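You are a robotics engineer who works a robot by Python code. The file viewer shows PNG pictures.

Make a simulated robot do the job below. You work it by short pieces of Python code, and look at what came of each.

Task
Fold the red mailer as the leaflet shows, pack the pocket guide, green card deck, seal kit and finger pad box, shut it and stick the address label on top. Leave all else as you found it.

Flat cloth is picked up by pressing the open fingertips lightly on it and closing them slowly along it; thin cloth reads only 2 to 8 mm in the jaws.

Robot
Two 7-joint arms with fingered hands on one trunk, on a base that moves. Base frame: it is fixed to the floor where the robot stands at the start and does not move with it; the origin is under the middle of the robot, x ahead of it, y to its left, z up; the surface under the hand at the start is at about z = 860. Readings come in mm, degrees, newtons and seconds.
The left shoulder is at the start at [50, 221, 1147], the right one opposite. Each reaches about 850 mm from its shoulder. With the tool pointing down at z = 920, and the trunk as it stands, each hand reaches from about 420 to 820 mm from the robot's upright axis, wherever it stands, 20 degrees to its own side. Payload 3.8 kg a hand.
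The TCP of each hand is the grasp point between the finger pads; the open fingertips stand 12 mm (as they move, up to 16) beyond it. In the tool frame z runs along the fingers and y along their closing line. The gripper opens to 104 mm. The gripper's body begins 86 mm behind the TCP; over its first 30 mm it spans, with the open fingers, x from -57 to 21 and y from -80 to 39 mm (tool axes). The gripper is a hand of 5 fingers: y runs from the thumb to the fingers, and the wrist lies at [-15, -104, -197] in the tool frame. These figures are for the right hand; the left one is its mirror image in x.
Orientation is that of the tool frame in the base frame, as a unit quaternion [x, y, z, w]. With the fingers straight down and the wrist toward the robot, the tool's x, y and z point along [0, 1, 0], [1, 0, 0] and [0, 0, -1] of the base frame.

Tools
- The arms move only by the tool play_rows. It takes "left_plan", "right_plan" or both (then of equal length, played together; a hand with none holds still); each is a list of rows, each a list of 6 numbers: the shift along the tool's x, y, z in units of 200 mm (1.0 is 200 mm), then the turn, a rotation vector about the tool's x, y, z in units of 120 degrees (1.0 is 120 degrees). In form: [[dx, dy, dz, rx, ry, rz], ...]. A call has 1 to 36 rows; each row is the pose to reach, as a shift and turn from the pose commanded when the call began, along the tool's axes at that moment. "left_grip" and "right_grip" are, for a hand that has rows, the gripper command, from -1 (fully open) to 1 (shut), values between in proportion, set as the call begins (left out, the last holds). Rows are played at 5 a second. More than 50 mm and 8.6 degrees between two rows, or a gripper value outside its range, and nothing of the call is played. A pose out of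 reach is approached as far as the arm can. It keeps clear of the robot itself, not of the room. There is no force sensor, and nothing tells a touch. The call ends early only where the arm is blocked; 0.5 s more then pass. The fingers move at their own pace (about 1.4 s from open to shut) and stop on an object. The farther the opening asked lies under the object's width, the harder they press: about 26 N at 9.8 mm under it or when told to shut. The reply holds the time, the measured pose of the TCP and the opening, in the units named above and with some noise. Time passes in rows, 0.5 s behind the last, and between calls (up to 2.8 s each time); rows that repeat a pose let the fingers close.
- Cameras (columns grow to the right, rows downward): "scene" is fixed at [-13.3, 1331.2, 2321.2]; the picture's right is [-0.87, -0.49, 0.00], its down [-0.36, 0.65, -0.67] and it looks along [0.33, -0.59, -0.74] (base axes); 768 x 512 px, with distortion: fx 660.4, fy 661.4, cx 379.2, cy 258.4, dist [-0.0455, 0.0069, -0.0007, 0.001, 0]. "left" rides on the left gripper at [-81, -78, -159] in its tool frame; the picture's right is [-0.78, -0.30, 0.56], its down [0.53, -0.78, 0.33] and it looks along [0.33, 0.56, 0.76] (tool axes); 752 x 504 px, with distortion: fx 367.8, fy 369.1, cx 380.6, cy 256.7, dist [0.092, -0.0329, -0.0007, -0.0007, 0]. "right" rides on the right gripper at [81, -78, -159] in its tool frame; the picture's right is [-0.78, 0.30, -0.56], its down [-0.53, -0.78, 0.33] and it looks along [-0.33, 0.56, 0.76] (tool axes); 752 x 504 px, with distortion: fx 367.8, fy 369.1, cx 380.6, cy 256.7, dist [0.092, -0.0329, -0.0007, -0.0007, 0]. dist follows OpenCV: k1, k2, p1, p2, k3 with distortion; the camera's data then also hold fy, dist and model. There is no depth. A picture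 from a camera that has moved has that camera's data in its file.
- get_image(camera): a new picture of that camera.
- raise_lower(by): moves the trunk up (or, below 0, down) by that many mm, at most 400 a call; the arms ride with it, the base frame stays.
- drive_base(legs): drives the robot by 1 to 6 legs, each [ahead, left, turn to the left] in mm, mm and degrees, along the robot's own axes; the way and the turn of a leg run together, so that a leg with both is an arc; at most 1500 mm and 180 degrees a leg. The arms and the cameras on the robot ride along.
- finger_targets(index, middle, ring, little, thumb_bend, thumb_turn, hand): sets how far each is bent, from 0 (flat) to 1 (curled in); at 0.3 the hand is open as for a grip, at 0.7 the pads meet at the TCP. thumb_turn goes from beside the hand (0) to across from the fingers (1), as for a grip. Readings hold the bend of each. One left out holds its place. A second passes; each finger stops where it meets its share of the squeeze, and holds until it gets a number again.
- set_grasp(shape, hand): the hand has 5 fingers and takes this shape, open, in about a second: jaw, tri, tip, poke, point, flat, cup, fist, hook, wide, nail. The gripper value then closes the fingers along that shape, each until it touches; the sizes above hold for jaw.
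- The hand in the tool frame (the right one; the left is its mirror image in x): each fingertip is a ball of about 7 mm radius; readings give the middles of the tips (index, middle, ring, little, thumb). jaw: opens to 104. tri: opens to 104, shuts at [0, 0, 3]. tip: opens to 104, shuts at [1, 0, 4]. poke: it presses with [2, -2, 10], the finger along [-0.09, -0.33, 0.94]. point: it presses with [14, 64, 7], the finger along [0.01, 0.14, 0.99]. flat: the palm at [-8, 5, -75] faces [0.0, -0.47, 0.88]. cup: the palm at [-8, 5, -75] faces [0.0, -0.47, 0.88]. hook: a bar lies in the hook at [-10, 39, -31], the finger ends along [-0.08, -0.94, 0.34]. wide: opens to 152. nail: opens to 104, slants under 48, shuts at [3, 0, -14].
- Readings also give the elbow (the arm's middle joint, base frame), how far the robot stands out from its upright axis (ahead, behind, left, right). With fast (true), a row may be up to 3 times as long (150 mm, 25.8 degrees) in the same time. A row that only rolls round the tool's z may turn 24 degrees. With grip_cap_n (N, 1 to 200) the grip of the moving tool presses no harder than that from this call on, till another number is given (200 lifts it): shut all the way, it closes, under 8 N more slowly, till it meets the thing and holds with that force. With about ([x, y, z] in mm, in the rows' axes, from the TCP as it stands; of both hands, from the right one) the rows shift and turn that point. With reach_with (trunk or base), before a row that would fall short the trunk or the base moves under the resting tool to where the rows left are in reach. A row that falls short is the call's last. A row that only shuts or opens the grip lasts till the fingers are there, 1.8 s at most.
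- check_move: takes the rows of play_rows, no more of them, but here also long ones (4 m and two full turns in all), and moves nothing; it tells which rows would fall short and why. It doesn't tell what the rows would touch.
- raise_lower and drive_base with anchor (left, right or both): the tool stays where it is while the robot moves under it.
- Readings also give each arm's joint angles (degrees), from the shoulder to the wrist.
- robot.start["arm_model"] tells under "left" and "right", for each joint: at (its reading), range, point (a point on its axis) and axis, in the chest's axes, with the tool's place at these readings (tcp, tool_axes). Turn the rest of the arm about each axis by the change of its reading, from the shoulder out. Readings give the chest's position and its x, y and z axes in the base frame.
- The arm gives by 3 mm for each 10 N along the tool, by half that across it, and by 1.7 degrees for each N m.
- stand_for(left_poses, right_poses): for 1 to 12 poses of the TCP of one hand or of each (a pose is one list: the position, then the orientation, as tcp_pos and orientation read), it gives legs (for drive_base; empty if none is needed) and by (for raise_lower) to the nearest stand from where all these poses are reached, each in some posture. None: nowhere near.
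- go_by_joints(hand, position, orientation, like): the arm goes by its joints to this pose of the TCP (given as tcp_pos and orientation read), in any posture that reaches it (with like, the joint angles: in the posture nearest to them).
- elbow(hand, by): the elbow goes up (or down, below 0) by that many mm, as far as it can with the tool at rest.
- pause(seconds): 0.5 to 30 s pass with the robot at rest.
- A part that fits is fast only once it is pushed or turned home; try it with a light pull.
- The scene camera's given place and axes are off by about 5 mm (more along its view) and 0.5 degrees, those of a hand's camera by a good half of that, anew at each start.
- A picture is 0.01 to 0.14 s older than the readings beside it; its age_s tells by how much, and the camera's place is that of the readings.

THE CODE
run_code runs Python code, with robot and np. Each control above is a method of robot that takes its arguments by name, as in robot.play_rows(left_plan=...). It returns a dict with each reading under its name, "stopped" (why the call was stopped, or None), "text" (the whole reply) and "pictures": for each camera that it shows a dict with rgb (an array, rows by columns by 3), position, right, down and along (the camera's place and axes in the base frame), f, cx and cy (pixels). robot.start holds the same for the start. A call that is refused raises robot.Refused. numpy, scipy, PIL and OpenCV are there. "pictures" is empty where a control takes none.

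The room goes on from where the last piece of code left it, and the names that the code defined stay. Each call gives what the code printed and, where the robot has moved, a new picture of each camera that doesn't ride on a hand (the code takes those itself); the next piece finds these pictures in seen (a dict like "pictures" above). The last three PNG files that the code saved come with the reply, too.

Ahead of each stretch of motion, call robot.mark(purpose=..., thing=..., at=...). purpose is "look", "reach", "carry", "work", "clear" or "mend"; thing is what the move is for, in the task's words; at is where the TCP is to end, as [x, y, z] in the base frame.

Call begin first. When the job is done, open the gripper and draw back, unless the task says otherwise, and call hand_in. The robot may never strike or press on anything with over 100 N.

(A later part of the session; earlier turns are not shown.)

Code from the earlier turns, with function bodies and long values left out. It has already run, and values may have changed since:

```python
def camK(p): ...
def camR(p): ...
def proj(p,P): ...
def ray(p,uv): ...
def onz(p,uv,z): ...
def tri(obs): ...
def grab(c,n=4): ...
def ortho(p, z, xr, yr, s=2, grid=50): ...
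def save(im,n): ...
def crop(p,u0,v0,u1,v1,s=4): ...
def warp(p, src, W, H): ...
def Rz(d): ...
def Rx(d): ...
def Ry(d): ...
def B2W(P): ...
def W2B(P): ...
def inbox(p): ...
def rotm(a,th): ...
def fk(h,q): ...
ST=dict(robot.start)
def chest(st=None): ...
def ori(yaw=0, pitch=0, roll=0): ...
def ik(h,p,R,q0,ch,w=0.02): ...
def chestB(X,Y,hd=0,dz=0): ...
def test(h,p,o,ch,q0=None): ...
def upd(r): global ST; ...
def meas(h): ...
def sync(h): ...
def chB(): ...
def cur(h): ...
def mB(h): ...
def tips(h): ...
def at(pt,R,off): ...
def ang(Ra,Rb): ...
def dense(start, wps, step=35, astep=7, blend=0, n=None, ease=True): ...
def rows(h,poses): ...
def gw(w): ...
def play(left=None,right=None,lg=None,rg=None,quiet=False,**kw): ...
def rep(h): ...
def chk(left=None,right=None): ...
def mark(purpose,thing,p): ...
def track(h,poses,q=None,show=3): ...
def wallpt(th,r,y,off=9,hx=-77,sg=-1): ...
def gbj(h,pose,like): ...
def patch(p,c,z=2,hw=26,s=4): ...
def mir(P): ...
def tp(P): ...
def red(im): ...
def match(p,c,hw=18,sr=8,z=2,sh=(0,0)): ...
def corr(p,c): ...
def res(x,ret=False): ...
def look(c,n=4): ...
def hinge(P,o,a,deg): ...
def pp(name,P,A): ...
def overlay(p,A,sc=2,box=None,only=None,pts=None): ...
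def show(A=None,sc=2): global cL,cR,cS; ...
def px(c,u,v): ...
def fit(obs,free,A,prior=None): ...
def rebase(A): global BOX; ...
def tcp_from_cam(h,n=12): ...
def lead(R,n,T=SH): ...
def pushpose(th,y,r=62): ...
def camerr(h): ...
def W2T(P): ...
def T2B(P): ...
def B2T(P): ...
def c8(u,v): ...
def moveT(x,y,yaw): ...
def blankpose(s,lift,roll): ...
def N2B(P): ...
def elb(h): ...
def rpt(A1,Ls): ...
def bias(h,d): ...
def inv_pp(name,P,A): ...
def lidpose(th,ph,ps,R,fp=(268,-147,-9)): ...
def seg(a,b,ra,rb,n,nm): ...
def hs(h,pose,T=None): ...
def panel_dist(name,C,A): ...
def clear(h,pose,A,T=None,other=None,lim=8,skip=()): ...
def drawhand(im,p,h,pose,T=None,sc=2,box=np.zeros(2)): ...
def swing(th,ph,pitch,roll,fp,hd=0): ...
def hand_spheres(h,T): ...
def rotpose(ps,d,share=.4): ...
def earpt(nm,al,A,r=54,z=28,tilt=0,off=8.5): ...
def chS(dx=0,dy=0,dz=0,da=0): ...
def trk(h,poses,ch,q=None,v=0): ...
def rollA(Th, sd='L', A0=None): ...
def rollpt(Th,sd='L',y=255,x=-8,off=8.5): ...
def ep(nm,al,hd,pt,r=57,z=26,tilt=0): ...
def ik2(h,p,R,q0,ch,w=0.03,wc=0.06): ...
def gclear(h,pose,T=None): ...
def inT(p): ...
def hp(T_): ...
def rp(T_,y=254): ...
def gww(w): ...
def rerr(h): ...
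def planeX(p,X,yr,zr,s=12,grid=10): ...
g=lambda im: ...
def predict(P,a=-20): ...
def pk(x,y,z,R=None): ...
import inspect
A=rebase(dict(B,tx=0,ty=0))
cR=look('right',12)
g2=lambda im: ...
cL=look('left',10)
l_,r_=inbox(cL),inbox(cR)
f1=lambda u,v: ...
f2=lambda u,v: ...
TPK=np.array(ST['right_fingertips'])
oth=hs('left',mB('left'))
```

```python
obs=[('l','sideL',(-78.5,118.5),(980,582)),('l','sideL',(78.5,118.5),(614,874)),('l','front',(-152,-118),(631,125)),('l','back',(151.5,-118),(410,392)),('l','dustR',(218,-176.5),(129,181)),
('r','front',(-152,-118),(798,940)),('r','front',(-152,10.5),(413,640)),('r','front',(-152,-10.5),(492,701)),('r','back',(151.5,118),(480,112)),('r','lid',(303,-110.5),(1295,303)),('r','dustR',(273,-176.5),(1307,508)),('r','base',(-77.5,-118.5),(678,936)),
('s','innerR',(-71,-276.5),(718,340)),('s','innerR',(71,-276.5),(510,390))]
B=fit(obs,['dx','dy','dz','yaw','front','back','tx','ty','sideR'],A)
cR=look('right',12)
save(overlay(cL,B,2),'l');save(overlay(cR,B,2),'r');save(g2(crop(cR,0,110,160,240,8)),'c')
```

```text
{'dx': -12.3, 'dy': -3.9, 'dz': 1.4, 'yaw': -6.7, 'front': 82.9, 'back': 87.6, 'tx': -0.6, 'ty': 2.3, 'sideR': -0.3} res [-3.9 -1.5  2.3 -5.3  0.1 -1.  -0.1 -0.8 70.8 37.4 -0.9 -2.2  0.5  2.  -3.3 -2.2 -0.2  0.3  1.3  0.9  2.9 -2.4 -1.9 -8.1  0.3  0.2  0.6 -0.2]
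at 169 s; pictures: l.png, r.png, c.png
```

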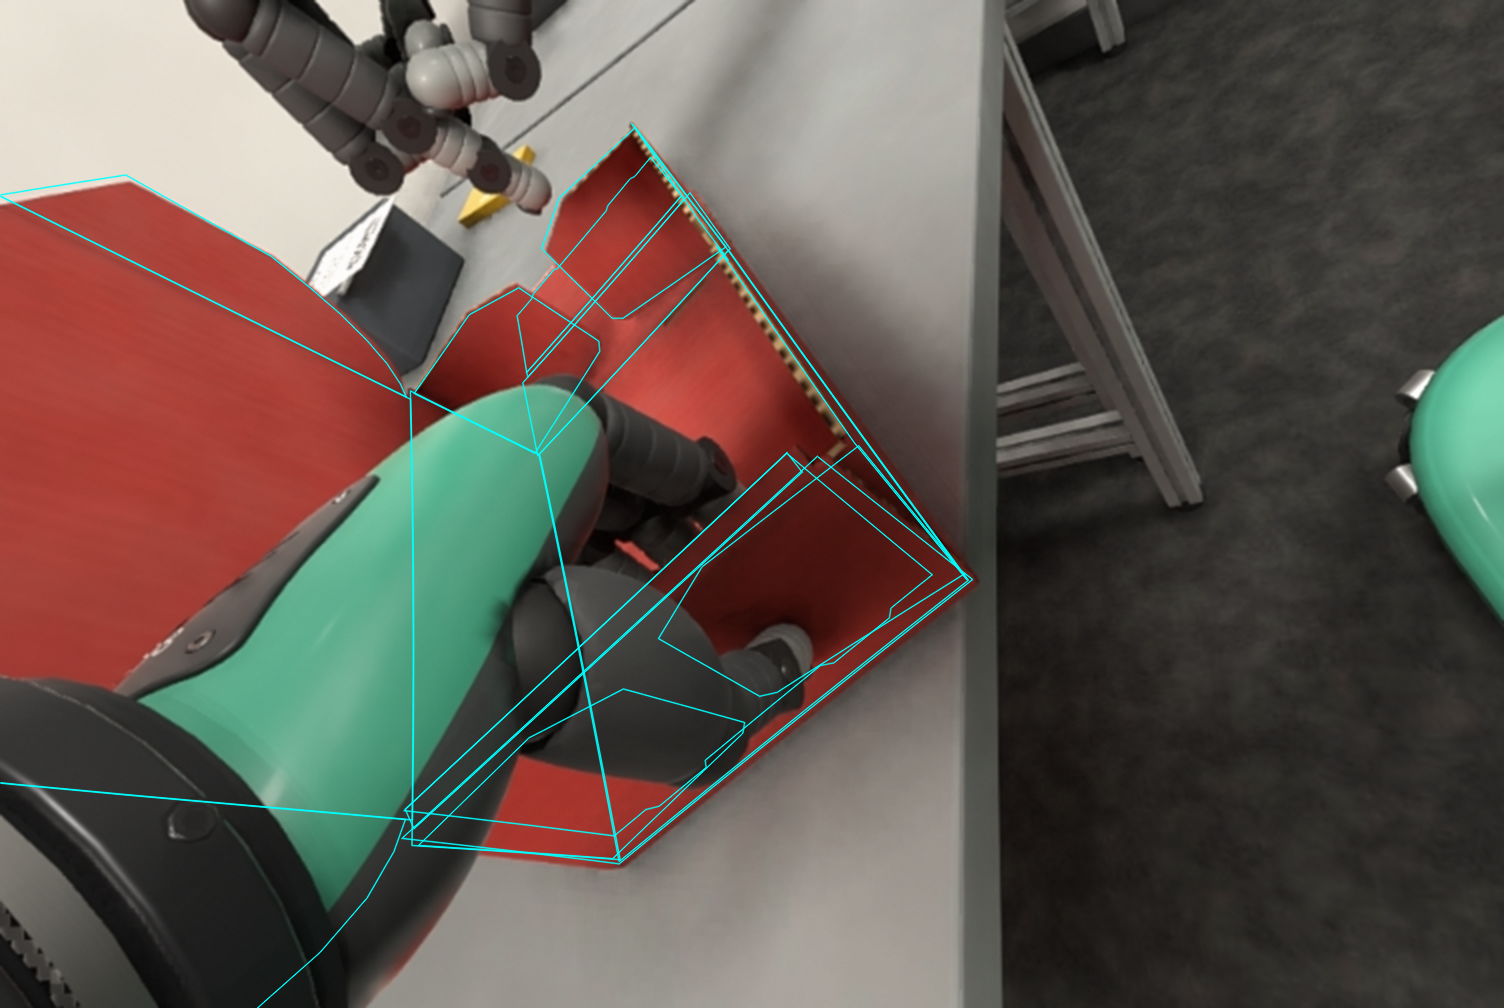

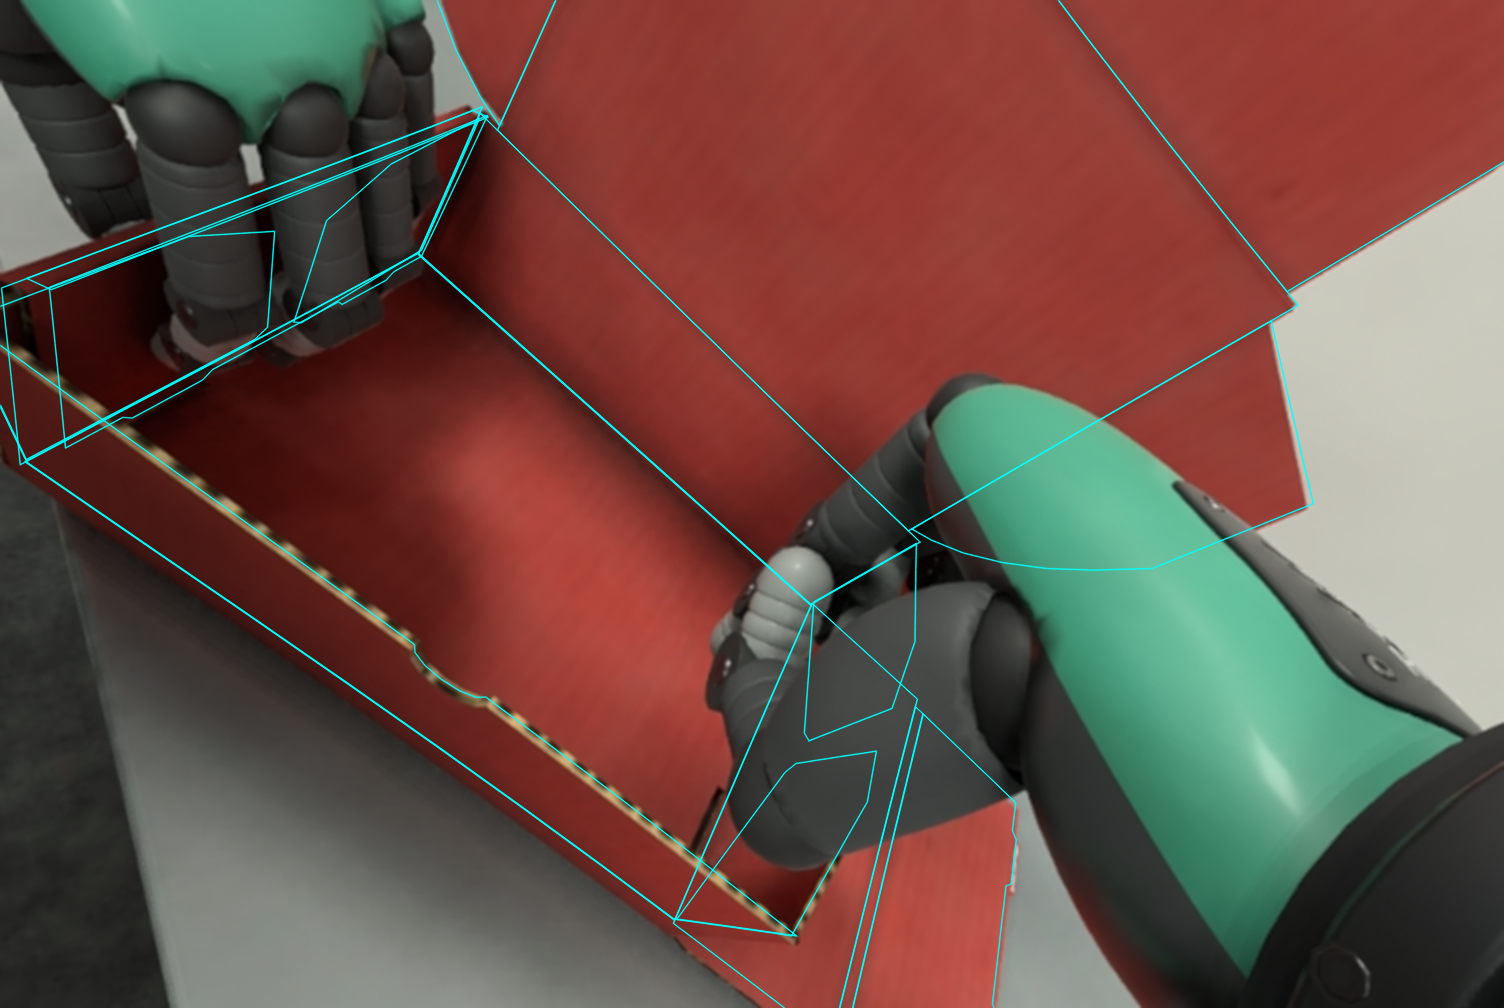

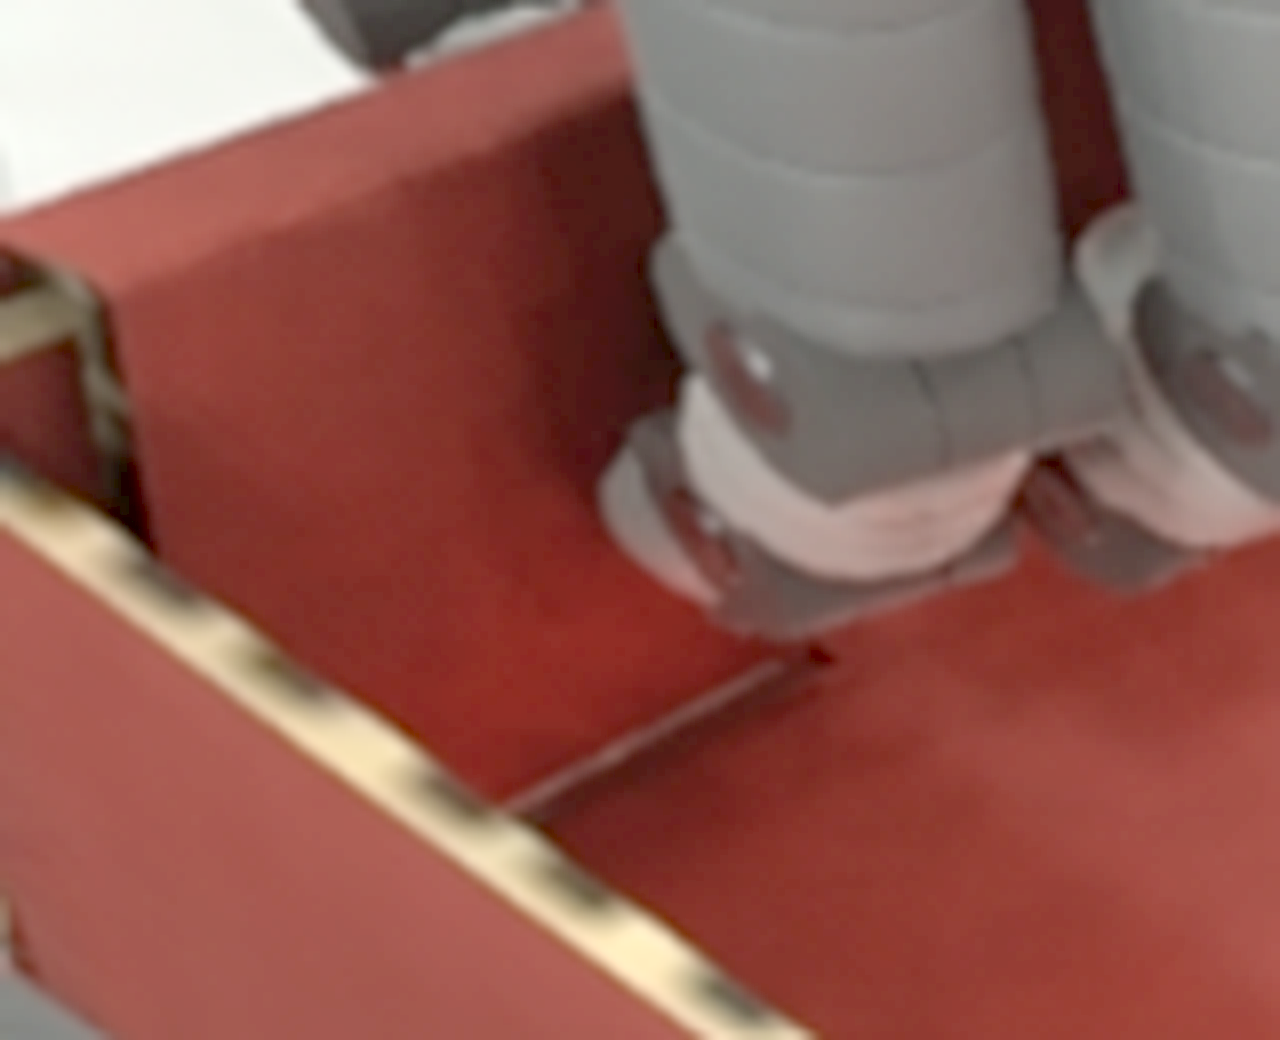

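```python
A=rebase(dict(B,tx=0,ty=0,dz=0,sideR=0,front=85,back=85))
cL=look('left',10);l_,r_=inbox(cL),inbox(cR)
save(g(crop(cL,370,200,440,260,14)),'c')
X,e=tri([(l_,np.array([397,223.5])),(r_,np.array([110/8-.5,110+285/8-.5]))]);print(X.round(1),e)
rep('left')
oth=hs('left',mB('left'))
for yaw in(-10,0,10):
 for rol in(-10,0,10,20):
  for pit in(35,42,50):
    R=ori(yaw,pit,rol);P=at([-64,X[1]+1,X[2]+3],R,TPK[0]);q,e=ik('right',P[0],P[1],np.array(ST['right_joint angles']),chB())
    print(yaw,rol,pit,round(e,1),q.round(),clear('right',P,A,TPK,oth,skip=('stripL','sideL','innerL','earFL')),(R@[-.09,-.33,.94]).round(2))
```

```text
BOX {'o': array([549.13,  89.82, 860.  ]), 'a': np.float64(46.406532027046964)}
[-73.  114.3  84.6] [np.float64(1.2598841567675576), np.float64(1.6465087905345297)]
left t 169.0 tcp [-32.5 124.3  46.5] err [-1.5 -0.1  1. ] aerr 0.2 w 15.2 q [ 43.  47. -27. 100.  92. -80. -48.]
   tips [[-42.3, 109.0, 45.7], [-22.9, 109.2, 46.3], [-7.2, 106.4, 47.8], [8.3, 104.4, 61.3], [-31.9, 127.1, 46.8]]
-10 -10 35 0.0 [ 68.   2. -86. 108. -12. -99.  71.] {'middleP>>palm': -6} [ 0.22 -0.3  -0.93]
-10 -10 42 0.0 [ 67.   3. -89. 109. -20. -97.  73.] {'middleP>>palm': -1} [ 0.33 -0.31 -0.89]
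-10 -10 50 0.0 [ 66.   5. -93. 109. -30. -95.  76.] {'middleP>>palm': 5} [ 0.46 -0.32 -0.83]
-10 0 35 0.0 [ 64.   5. -82. 111. -14. -95.  76.] {'middleP>>palm': -4} [ 0.25 -0.14 -0.96]
-10 0 42 0.0 [ 63.   6. -86. 111. -23. -94.  79.] {'middleP>>palm': 1} [ 0.36 -0.16 -0.92]
-10 0 50 0.0 [ 62.   7. -91. 110. -33. -93.  83.] {'middleP>>palm': 7} [ 0.48 -0.18 -0.86]
-10 10 35 0.0 [ 58.   8. -79. 114. -17. -90.  82.] {'middleP>>palm': 1} [ 0.28  0.03 -0.96]
-10 10 42 0.0 [ 58.   8. -83. 113. -26. -90.  86.] {'middleP>>palm': 5} [ 0.39  0.   -0.92]
-10 10 50 0.0 [ 59.   8. -89. 111. -35. -90.  91.] {'middleP>>palm': 11} [ 0.51 -0.03 -0.86]
-10 20 35 0.0 [ 53.  10. -76. 116. -20. -84.  87.] {'middleP>>indexP': 7} [ 0.31  0.19 -0.93]
-10 20 42 0.0 [ 53.  11. -81. 115. -29. -85.  93.] {'indexM>>indexP': 11} [ 0.42  0.16 -0.89]
-10 20 50 0.0 [ 55.  10. -87. 112. -38. -88. 100.] {'indexT>>indexP': 12} [ 0.54  0.12 -0.84]
0 -10 35 0.0 [ 65.   8. -82. 113. -11. -88.  64.] {'middleP>>palm': -7} [ 0.27 -0.26 -0.93]
0 -10 42 0.0 [ 62.  11. -85. 115. -21. -85.  67.] {'middleP>>palm': -1} [ 0.38 -0.25 -0.89]
0 -10 50 0.0 [ 61.  13. -89. 114. -32. -81.  71.] {'middleP>>palm': 5} [ 0.51 -0.24 -0.83]
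0 0 35 0.0 [ 60.  11. -78. 116. -13. -83.  69.] {'middleP>>palm': -6} [ 0.27 -0.09 -0.96]
0 0 42 0.0 [ 58.  13. -81. 116. -23. -80.  73.] {'middleP>>palm': -1} [ 0.38 -0.09 -0.92]
0 0 50 0.0 [ 57.  14. -86. 115. -34. -78.  79.] {'middleP>>palm': 5} [ 0.51 -0.09 -0.86]
0 10 35 0.0 [ 54.  13. -74. 118. -14. -77.  74.] {'middleP>>palm': -2} [ 0.27  0.08 -0.96]
0 10 42 0.0 [ 52.  15. -77. 117. -24. -75.  79.] {'middleP>>palm': 2} [ 0.38  0.07 -0.92]
0 10 50 0.0 [ 53.  15. -83. 116. -36. -75.  87.] {'middleP>>palm': 8} [ 0.51  0.06 -0.86]
0 20 35 0.0 [ 47.  15. -69. 119. -15. -71.  78.] {'middleP>>indexP': 2} [ 0.27  0.24 -0.93]
0 20 42 0.0 [ 47.  16. -73. 118. -26. -70.  85.] {'middleP>>indexP': 7} [ 0.38  0.23 -0.89]
0 20 50 0.0 [ 49.  16. -80. 116. -38. -71.  95.] {'indexT>>indexP': 12} [ 0.51  0.21 -0.84]
10 -10 35 0.0 [ 61.  14. -78. 117.  -9. -76.  56.] {'middleP>>palm': -7} [ 0.31 -0.2  -0.93]
10 -10 42 0.0 [ 57.  17. -79. 118. -19. -70.  59.] {'middleP>>palm': -2} [ 0.42 -0.18 -0.89]
10 -10 50 0.0 [ 54.  19. -81. 118. -32. -64.  65.] {'middleP>>palm': 4} [ 0.54 -0.15 -0.83]
10 0 35 0.0 [ 55.  16. -73. 119.  -8. -70.  60.] {'middleP>>palm': -8} [ 0.28 -0.04 -0.96]
10 0 42 0.0 [ 51.  18. -74. 119. -19. -65.  64.] {'middleP>>palm': -3} [ 0.39 -0.02 -0.92]
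10 0 50 0.0 [ 49.  20. -77. 118. -32. -61.  72.] {'middleP>>palm': 3} [ 0.52 -0.   -0.86]
10 10 35 0.0 [ 49.  17. -67. 119.  -7. -65.  63.] {'middleP>>palm': -5} [ 0.25  0.12 -0.96]
10 10 42 0.0 [ 45.  18. -69. 120. -19. -60.  68.] {'middleP>>palm': -1} [ 0.37  0.14 -0.92]
10 10 50 0.0 [ 43.  20. -72. 119. -33. -56.  78.] {'middleP>>palm': 5} [ 0.49  0.15 -0.86]
10 20 35 0.0 [ 42.  18. -62. 120.  -5. -59.  66.] {'middleP>>indexP': -2} [ 0.22  0.29 -0.93]
10 20 42 0.0 [ 38.  18. -63. 120. -18. -54.  71.] {'middleP>>indexP': 3} [ 0.34  0.29 -0.89]
10 20 50 0.0 [ 37.  19. -67. 119. -34. -51.  82.] {'middleP>>indexP': 8} [ 0.46  0.29 -0.84]
at 169 s; pictures: c.png
```

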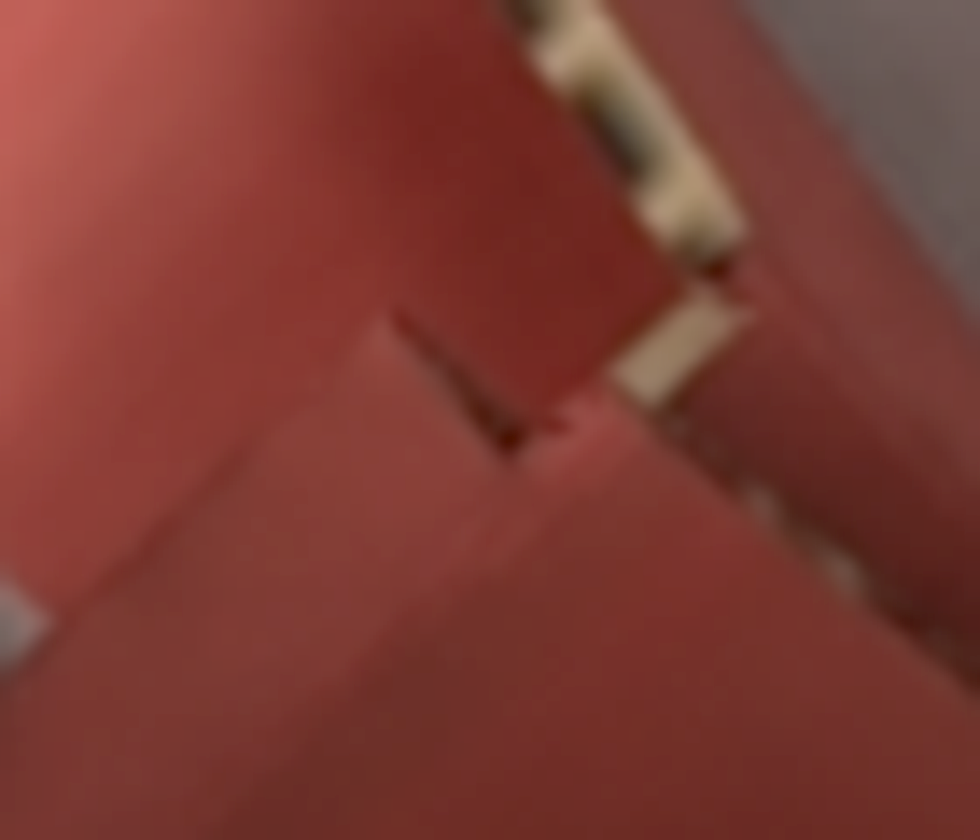

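```python
Rk=ori(-8,42,16);PK=TPK[0]
wps=[pk(-85,70,118),pk(-65,115,101)]
P=dense(cur('right'),wps,step=35,blend=0.8)
Q,E=trk('right',P,chB()); print(E.max(),Q[-1].round(),len(P))
for p in P: print(clear('right',p,A,TPK,oth))
mark('reach','red mailer, left strip',wps[-1][0])
r=play(right=P); rep('left')
show(A)
```

```text
0.003100944179854912 [ 50.  10. -76. 116. -29. -83.  84.] 10
{}
{}
{}
{}
{}
{}
{}
{'indexT>>indexP': 27}
{'indexT>>indexP': 12}
{'indexM>>palm': 7}
right t 171.6 tcp [-65.4 113.9 101.1] err [ 4.4  1.5 -1.3] aerr 0.3 w 0.4 q [ 51.   9. -77. 115. -29. -84.  84.]
   tips [[-62.5, 115.8, 99.2], [-102.2, 101.1, 129.7], [-112.2, 86.9, 129.3], [-118.6, 74.1, 128.7], [-95.7, 116.3, 130.5]]
left t 171.6 tcp [-32.5 124.3  46.5] err [-1.5 -0.1  1. ] aerr 0.3 w 13.4 q [ 43.  47. -27. 100.  92. -80. -48.]
   tips [[-40.7, 108.2, 46.2], [-22.0, 109.3, 45.5], [-6.1, 109.3, 49.6], [8.4, 104.3, 61.1], [-32.5, 127.2, 45.0]]
at 172 s; pictures: scene, l.png, r.png, s.png
```

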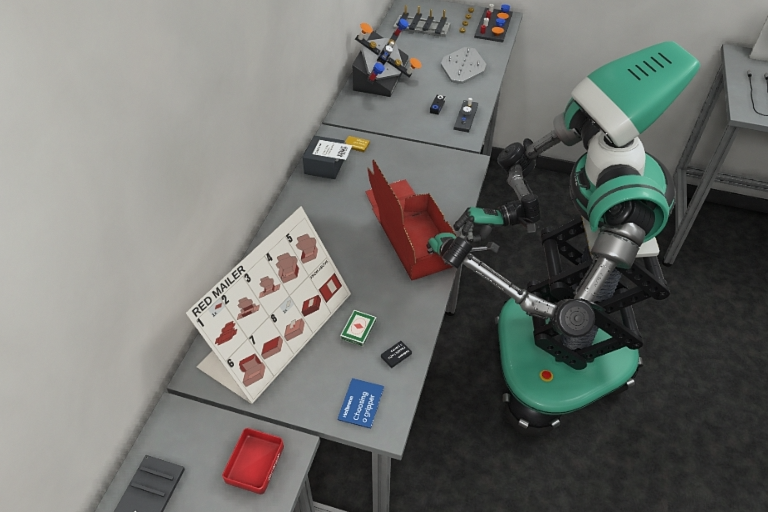

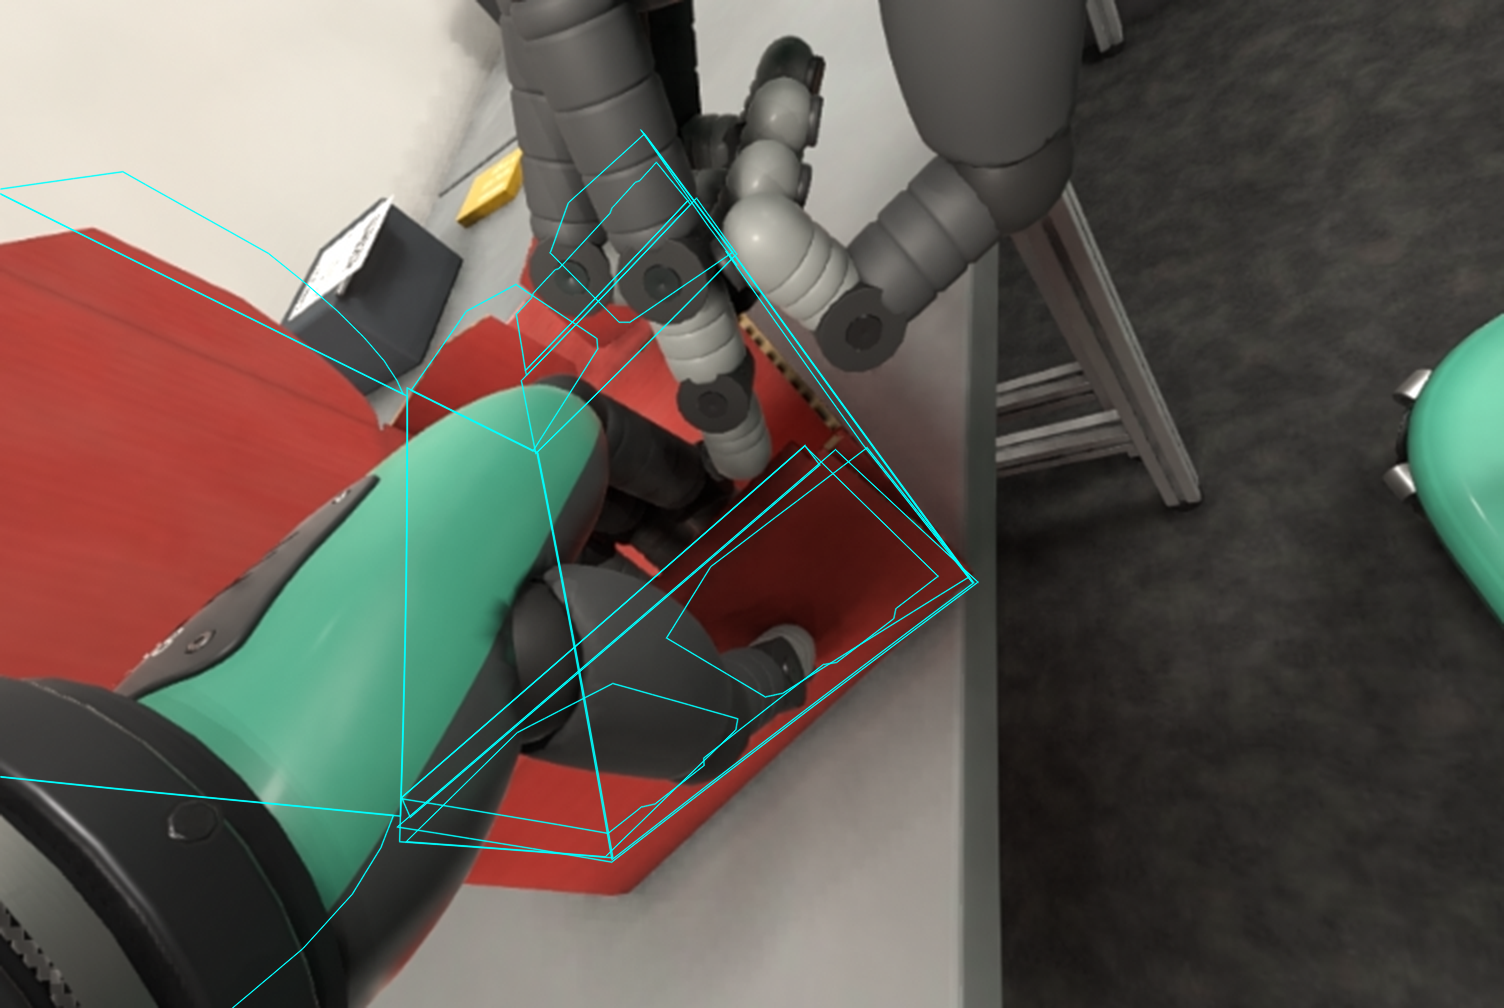

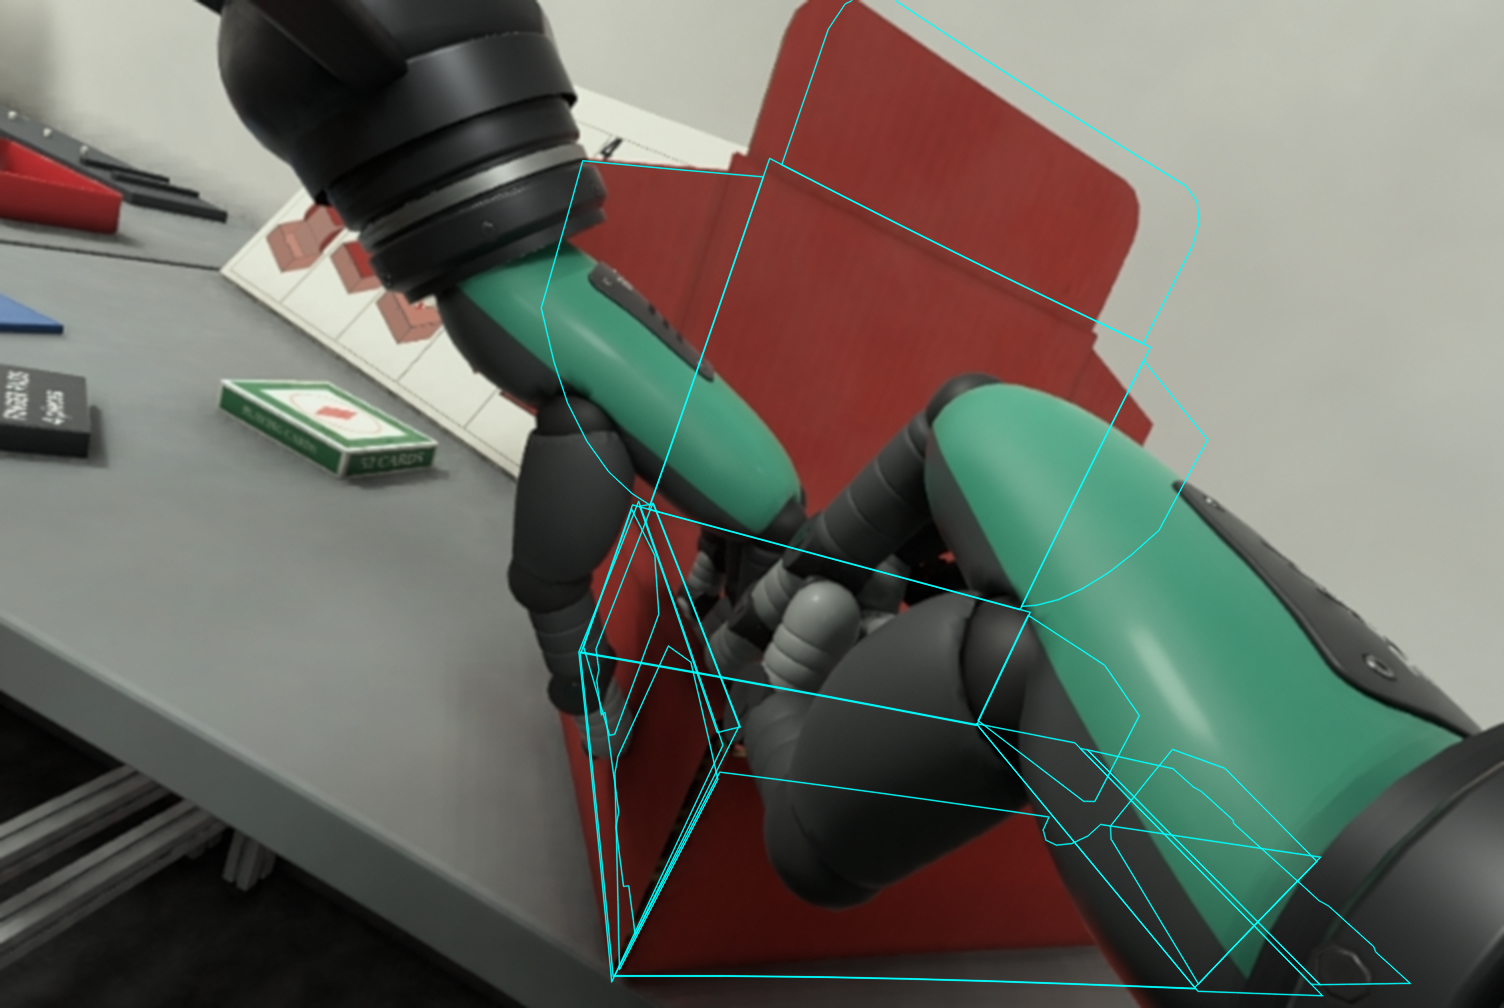

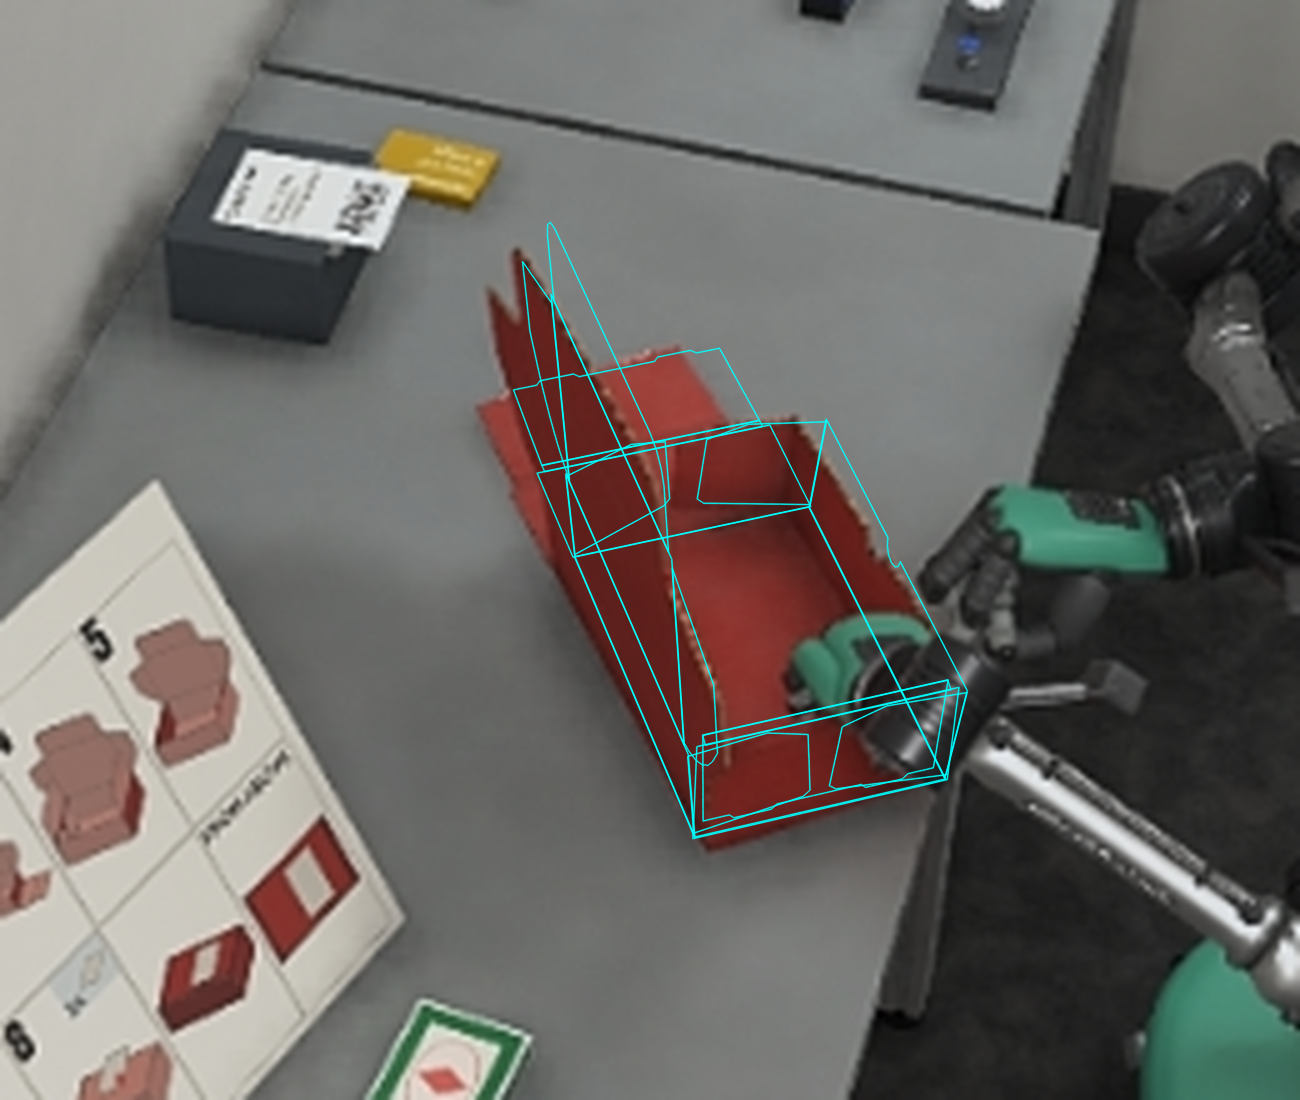

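```python
cL=look('left',10);cR=look('right',10);l_,r_=inbox(cL),inbox(cR)
save(g(crop(cL,340,190,440,270,11)),'c');save(g2(crop(cR,310,270,410,410,8)),'d')
t=tips('right')[0];print((proj(l_,t)+.5-[340,190])*11,(proj(r_,t)+.5-[310,270])*8, r_['position'])
```

```text
[251.12 371.51] [489.84 402.18] [-218.68  195.79  184.04]
at 172 s; pictures: c.png, d.png
```

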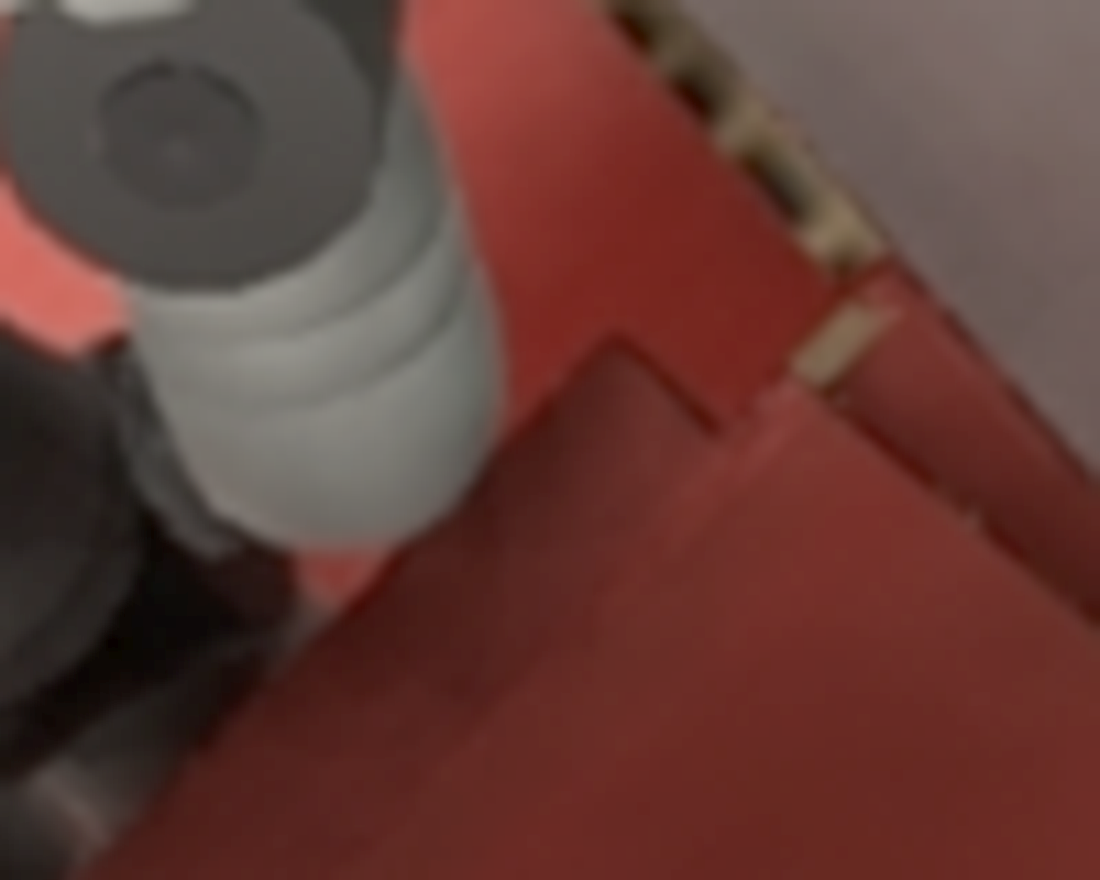

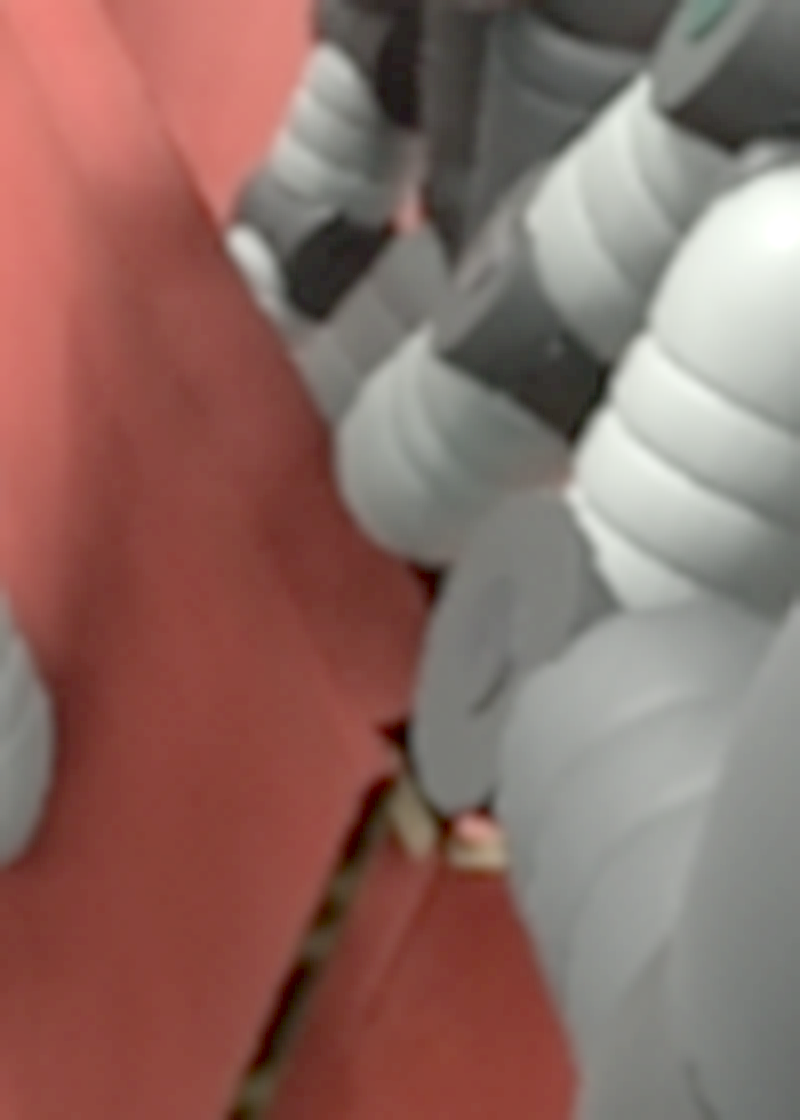

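```python
f1=lambda u,v:np.array([340+u/11-.5,190+v/11-.5]); f2=lambda u,v:np.array([310+u/8-.5,270+v/8-.5])
for nm,a,b in [('tip',(335,392),(435,468)),('notch',(718,438),(378,728)),('outer corner',(815,405),(372,785)),('ear',(895,310),(430,850))]:
    X,e=tri([(l_,f1(*a)),(r_,f2(*b))]);print(nm,X.round(1),np.round(e,1))
# ridge as intersection of two planes
def pl(cam,a,b):
    n=np.cross(ray(cam,a)[0],ray(cam,b)[0]);return n/np.linalg.norm(n),cam['position']
n1,c1_=pl(l_,f1(615,335),f1(90,865));n2,c2_=pl(r_,f2(105,15),f2(330,415))
for X in(-72,-62,-40):
    M=np.array([n1,n2,[1,0,0]]);print(np.linalg.solve(M,[n1@c1_,n2@c2_,X]).round(1))
print(tips('right')[0])
```

```text
tip [-64.5 118.   95.9] [2.7 2.3]
notch [-73.4 118.9  81.9] [1.7 1.6]
outer corner [-77.2 119.7  80.5] [1.7 1.6]
ear [-81.7 117.   79.5] [0.7 0.7]
[-72.  122.6  93.8]
[-62.  125.7  95.6]
[-40.  132.5  99.7]
[-62.49 115.84  99.18]
at 172 s; pictures: none, as the robot has not moved
```

```python
p0,R=cur('right');pL,RL=cur('left')
PR=[(p0+[-1,-3,-1],R),(p0+[-1,-3.3,-5],R),(p0+[-0.5,-3.3,-9],R),(p0+[0,-3,-12],R),(p0+[0.5,-3,-14],R)]
PL=[(pL,RL),(pL,RL),(pL+[0,0,-1],RL),(pL+[0,0,-2],RL),(pL+[0,0,-2],RL)]
mark('work','red mailer, left strip',PR[-1][0])
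r=play(left=PL,right=PR)
cL=look('left',8);cR=look('right',8);l_,r_=inbox(cL),inbox(cR)
save(g(crop(cL,340,190,440,270,11)),'c');save(g2(crop(cR,270,270,410,500,5)),'d');save(overlay(cL,A,2),'l')
```

```text
left t 173.0 tcp [-34.2 124.5  44.5] err [-3.2  0.1  1. ] aerr 0.2 w 13.2 q [ 43.  47. -27. 100.  91. -80. -49.]
   tips [[-42.1, 109.5, 44.1], [-23.7, 109.5, 43.5], [-7.8, 109.5, 47.6], [6.7, 104.5, 59.2], [-34.2, 127.4, 43.0]]
right t 173.0 tcp [-67.6 109.2  88.2] err [ 1.7 -0.2 -0.2] aerr 0.3 w 0.4 q [ 50.  10. -78. 115. -30. -82.  85.]
   tips [[-64.7, 111.2, 86.3], [-104.4, 96.4, 116.7], [-114.4, 82.2, 116.3], [-120.8, 69.4, 115.6], [-98.0, 111.6, 117.5]]
at 173 s; pictures: scene, c.png, d.png, l.png
```

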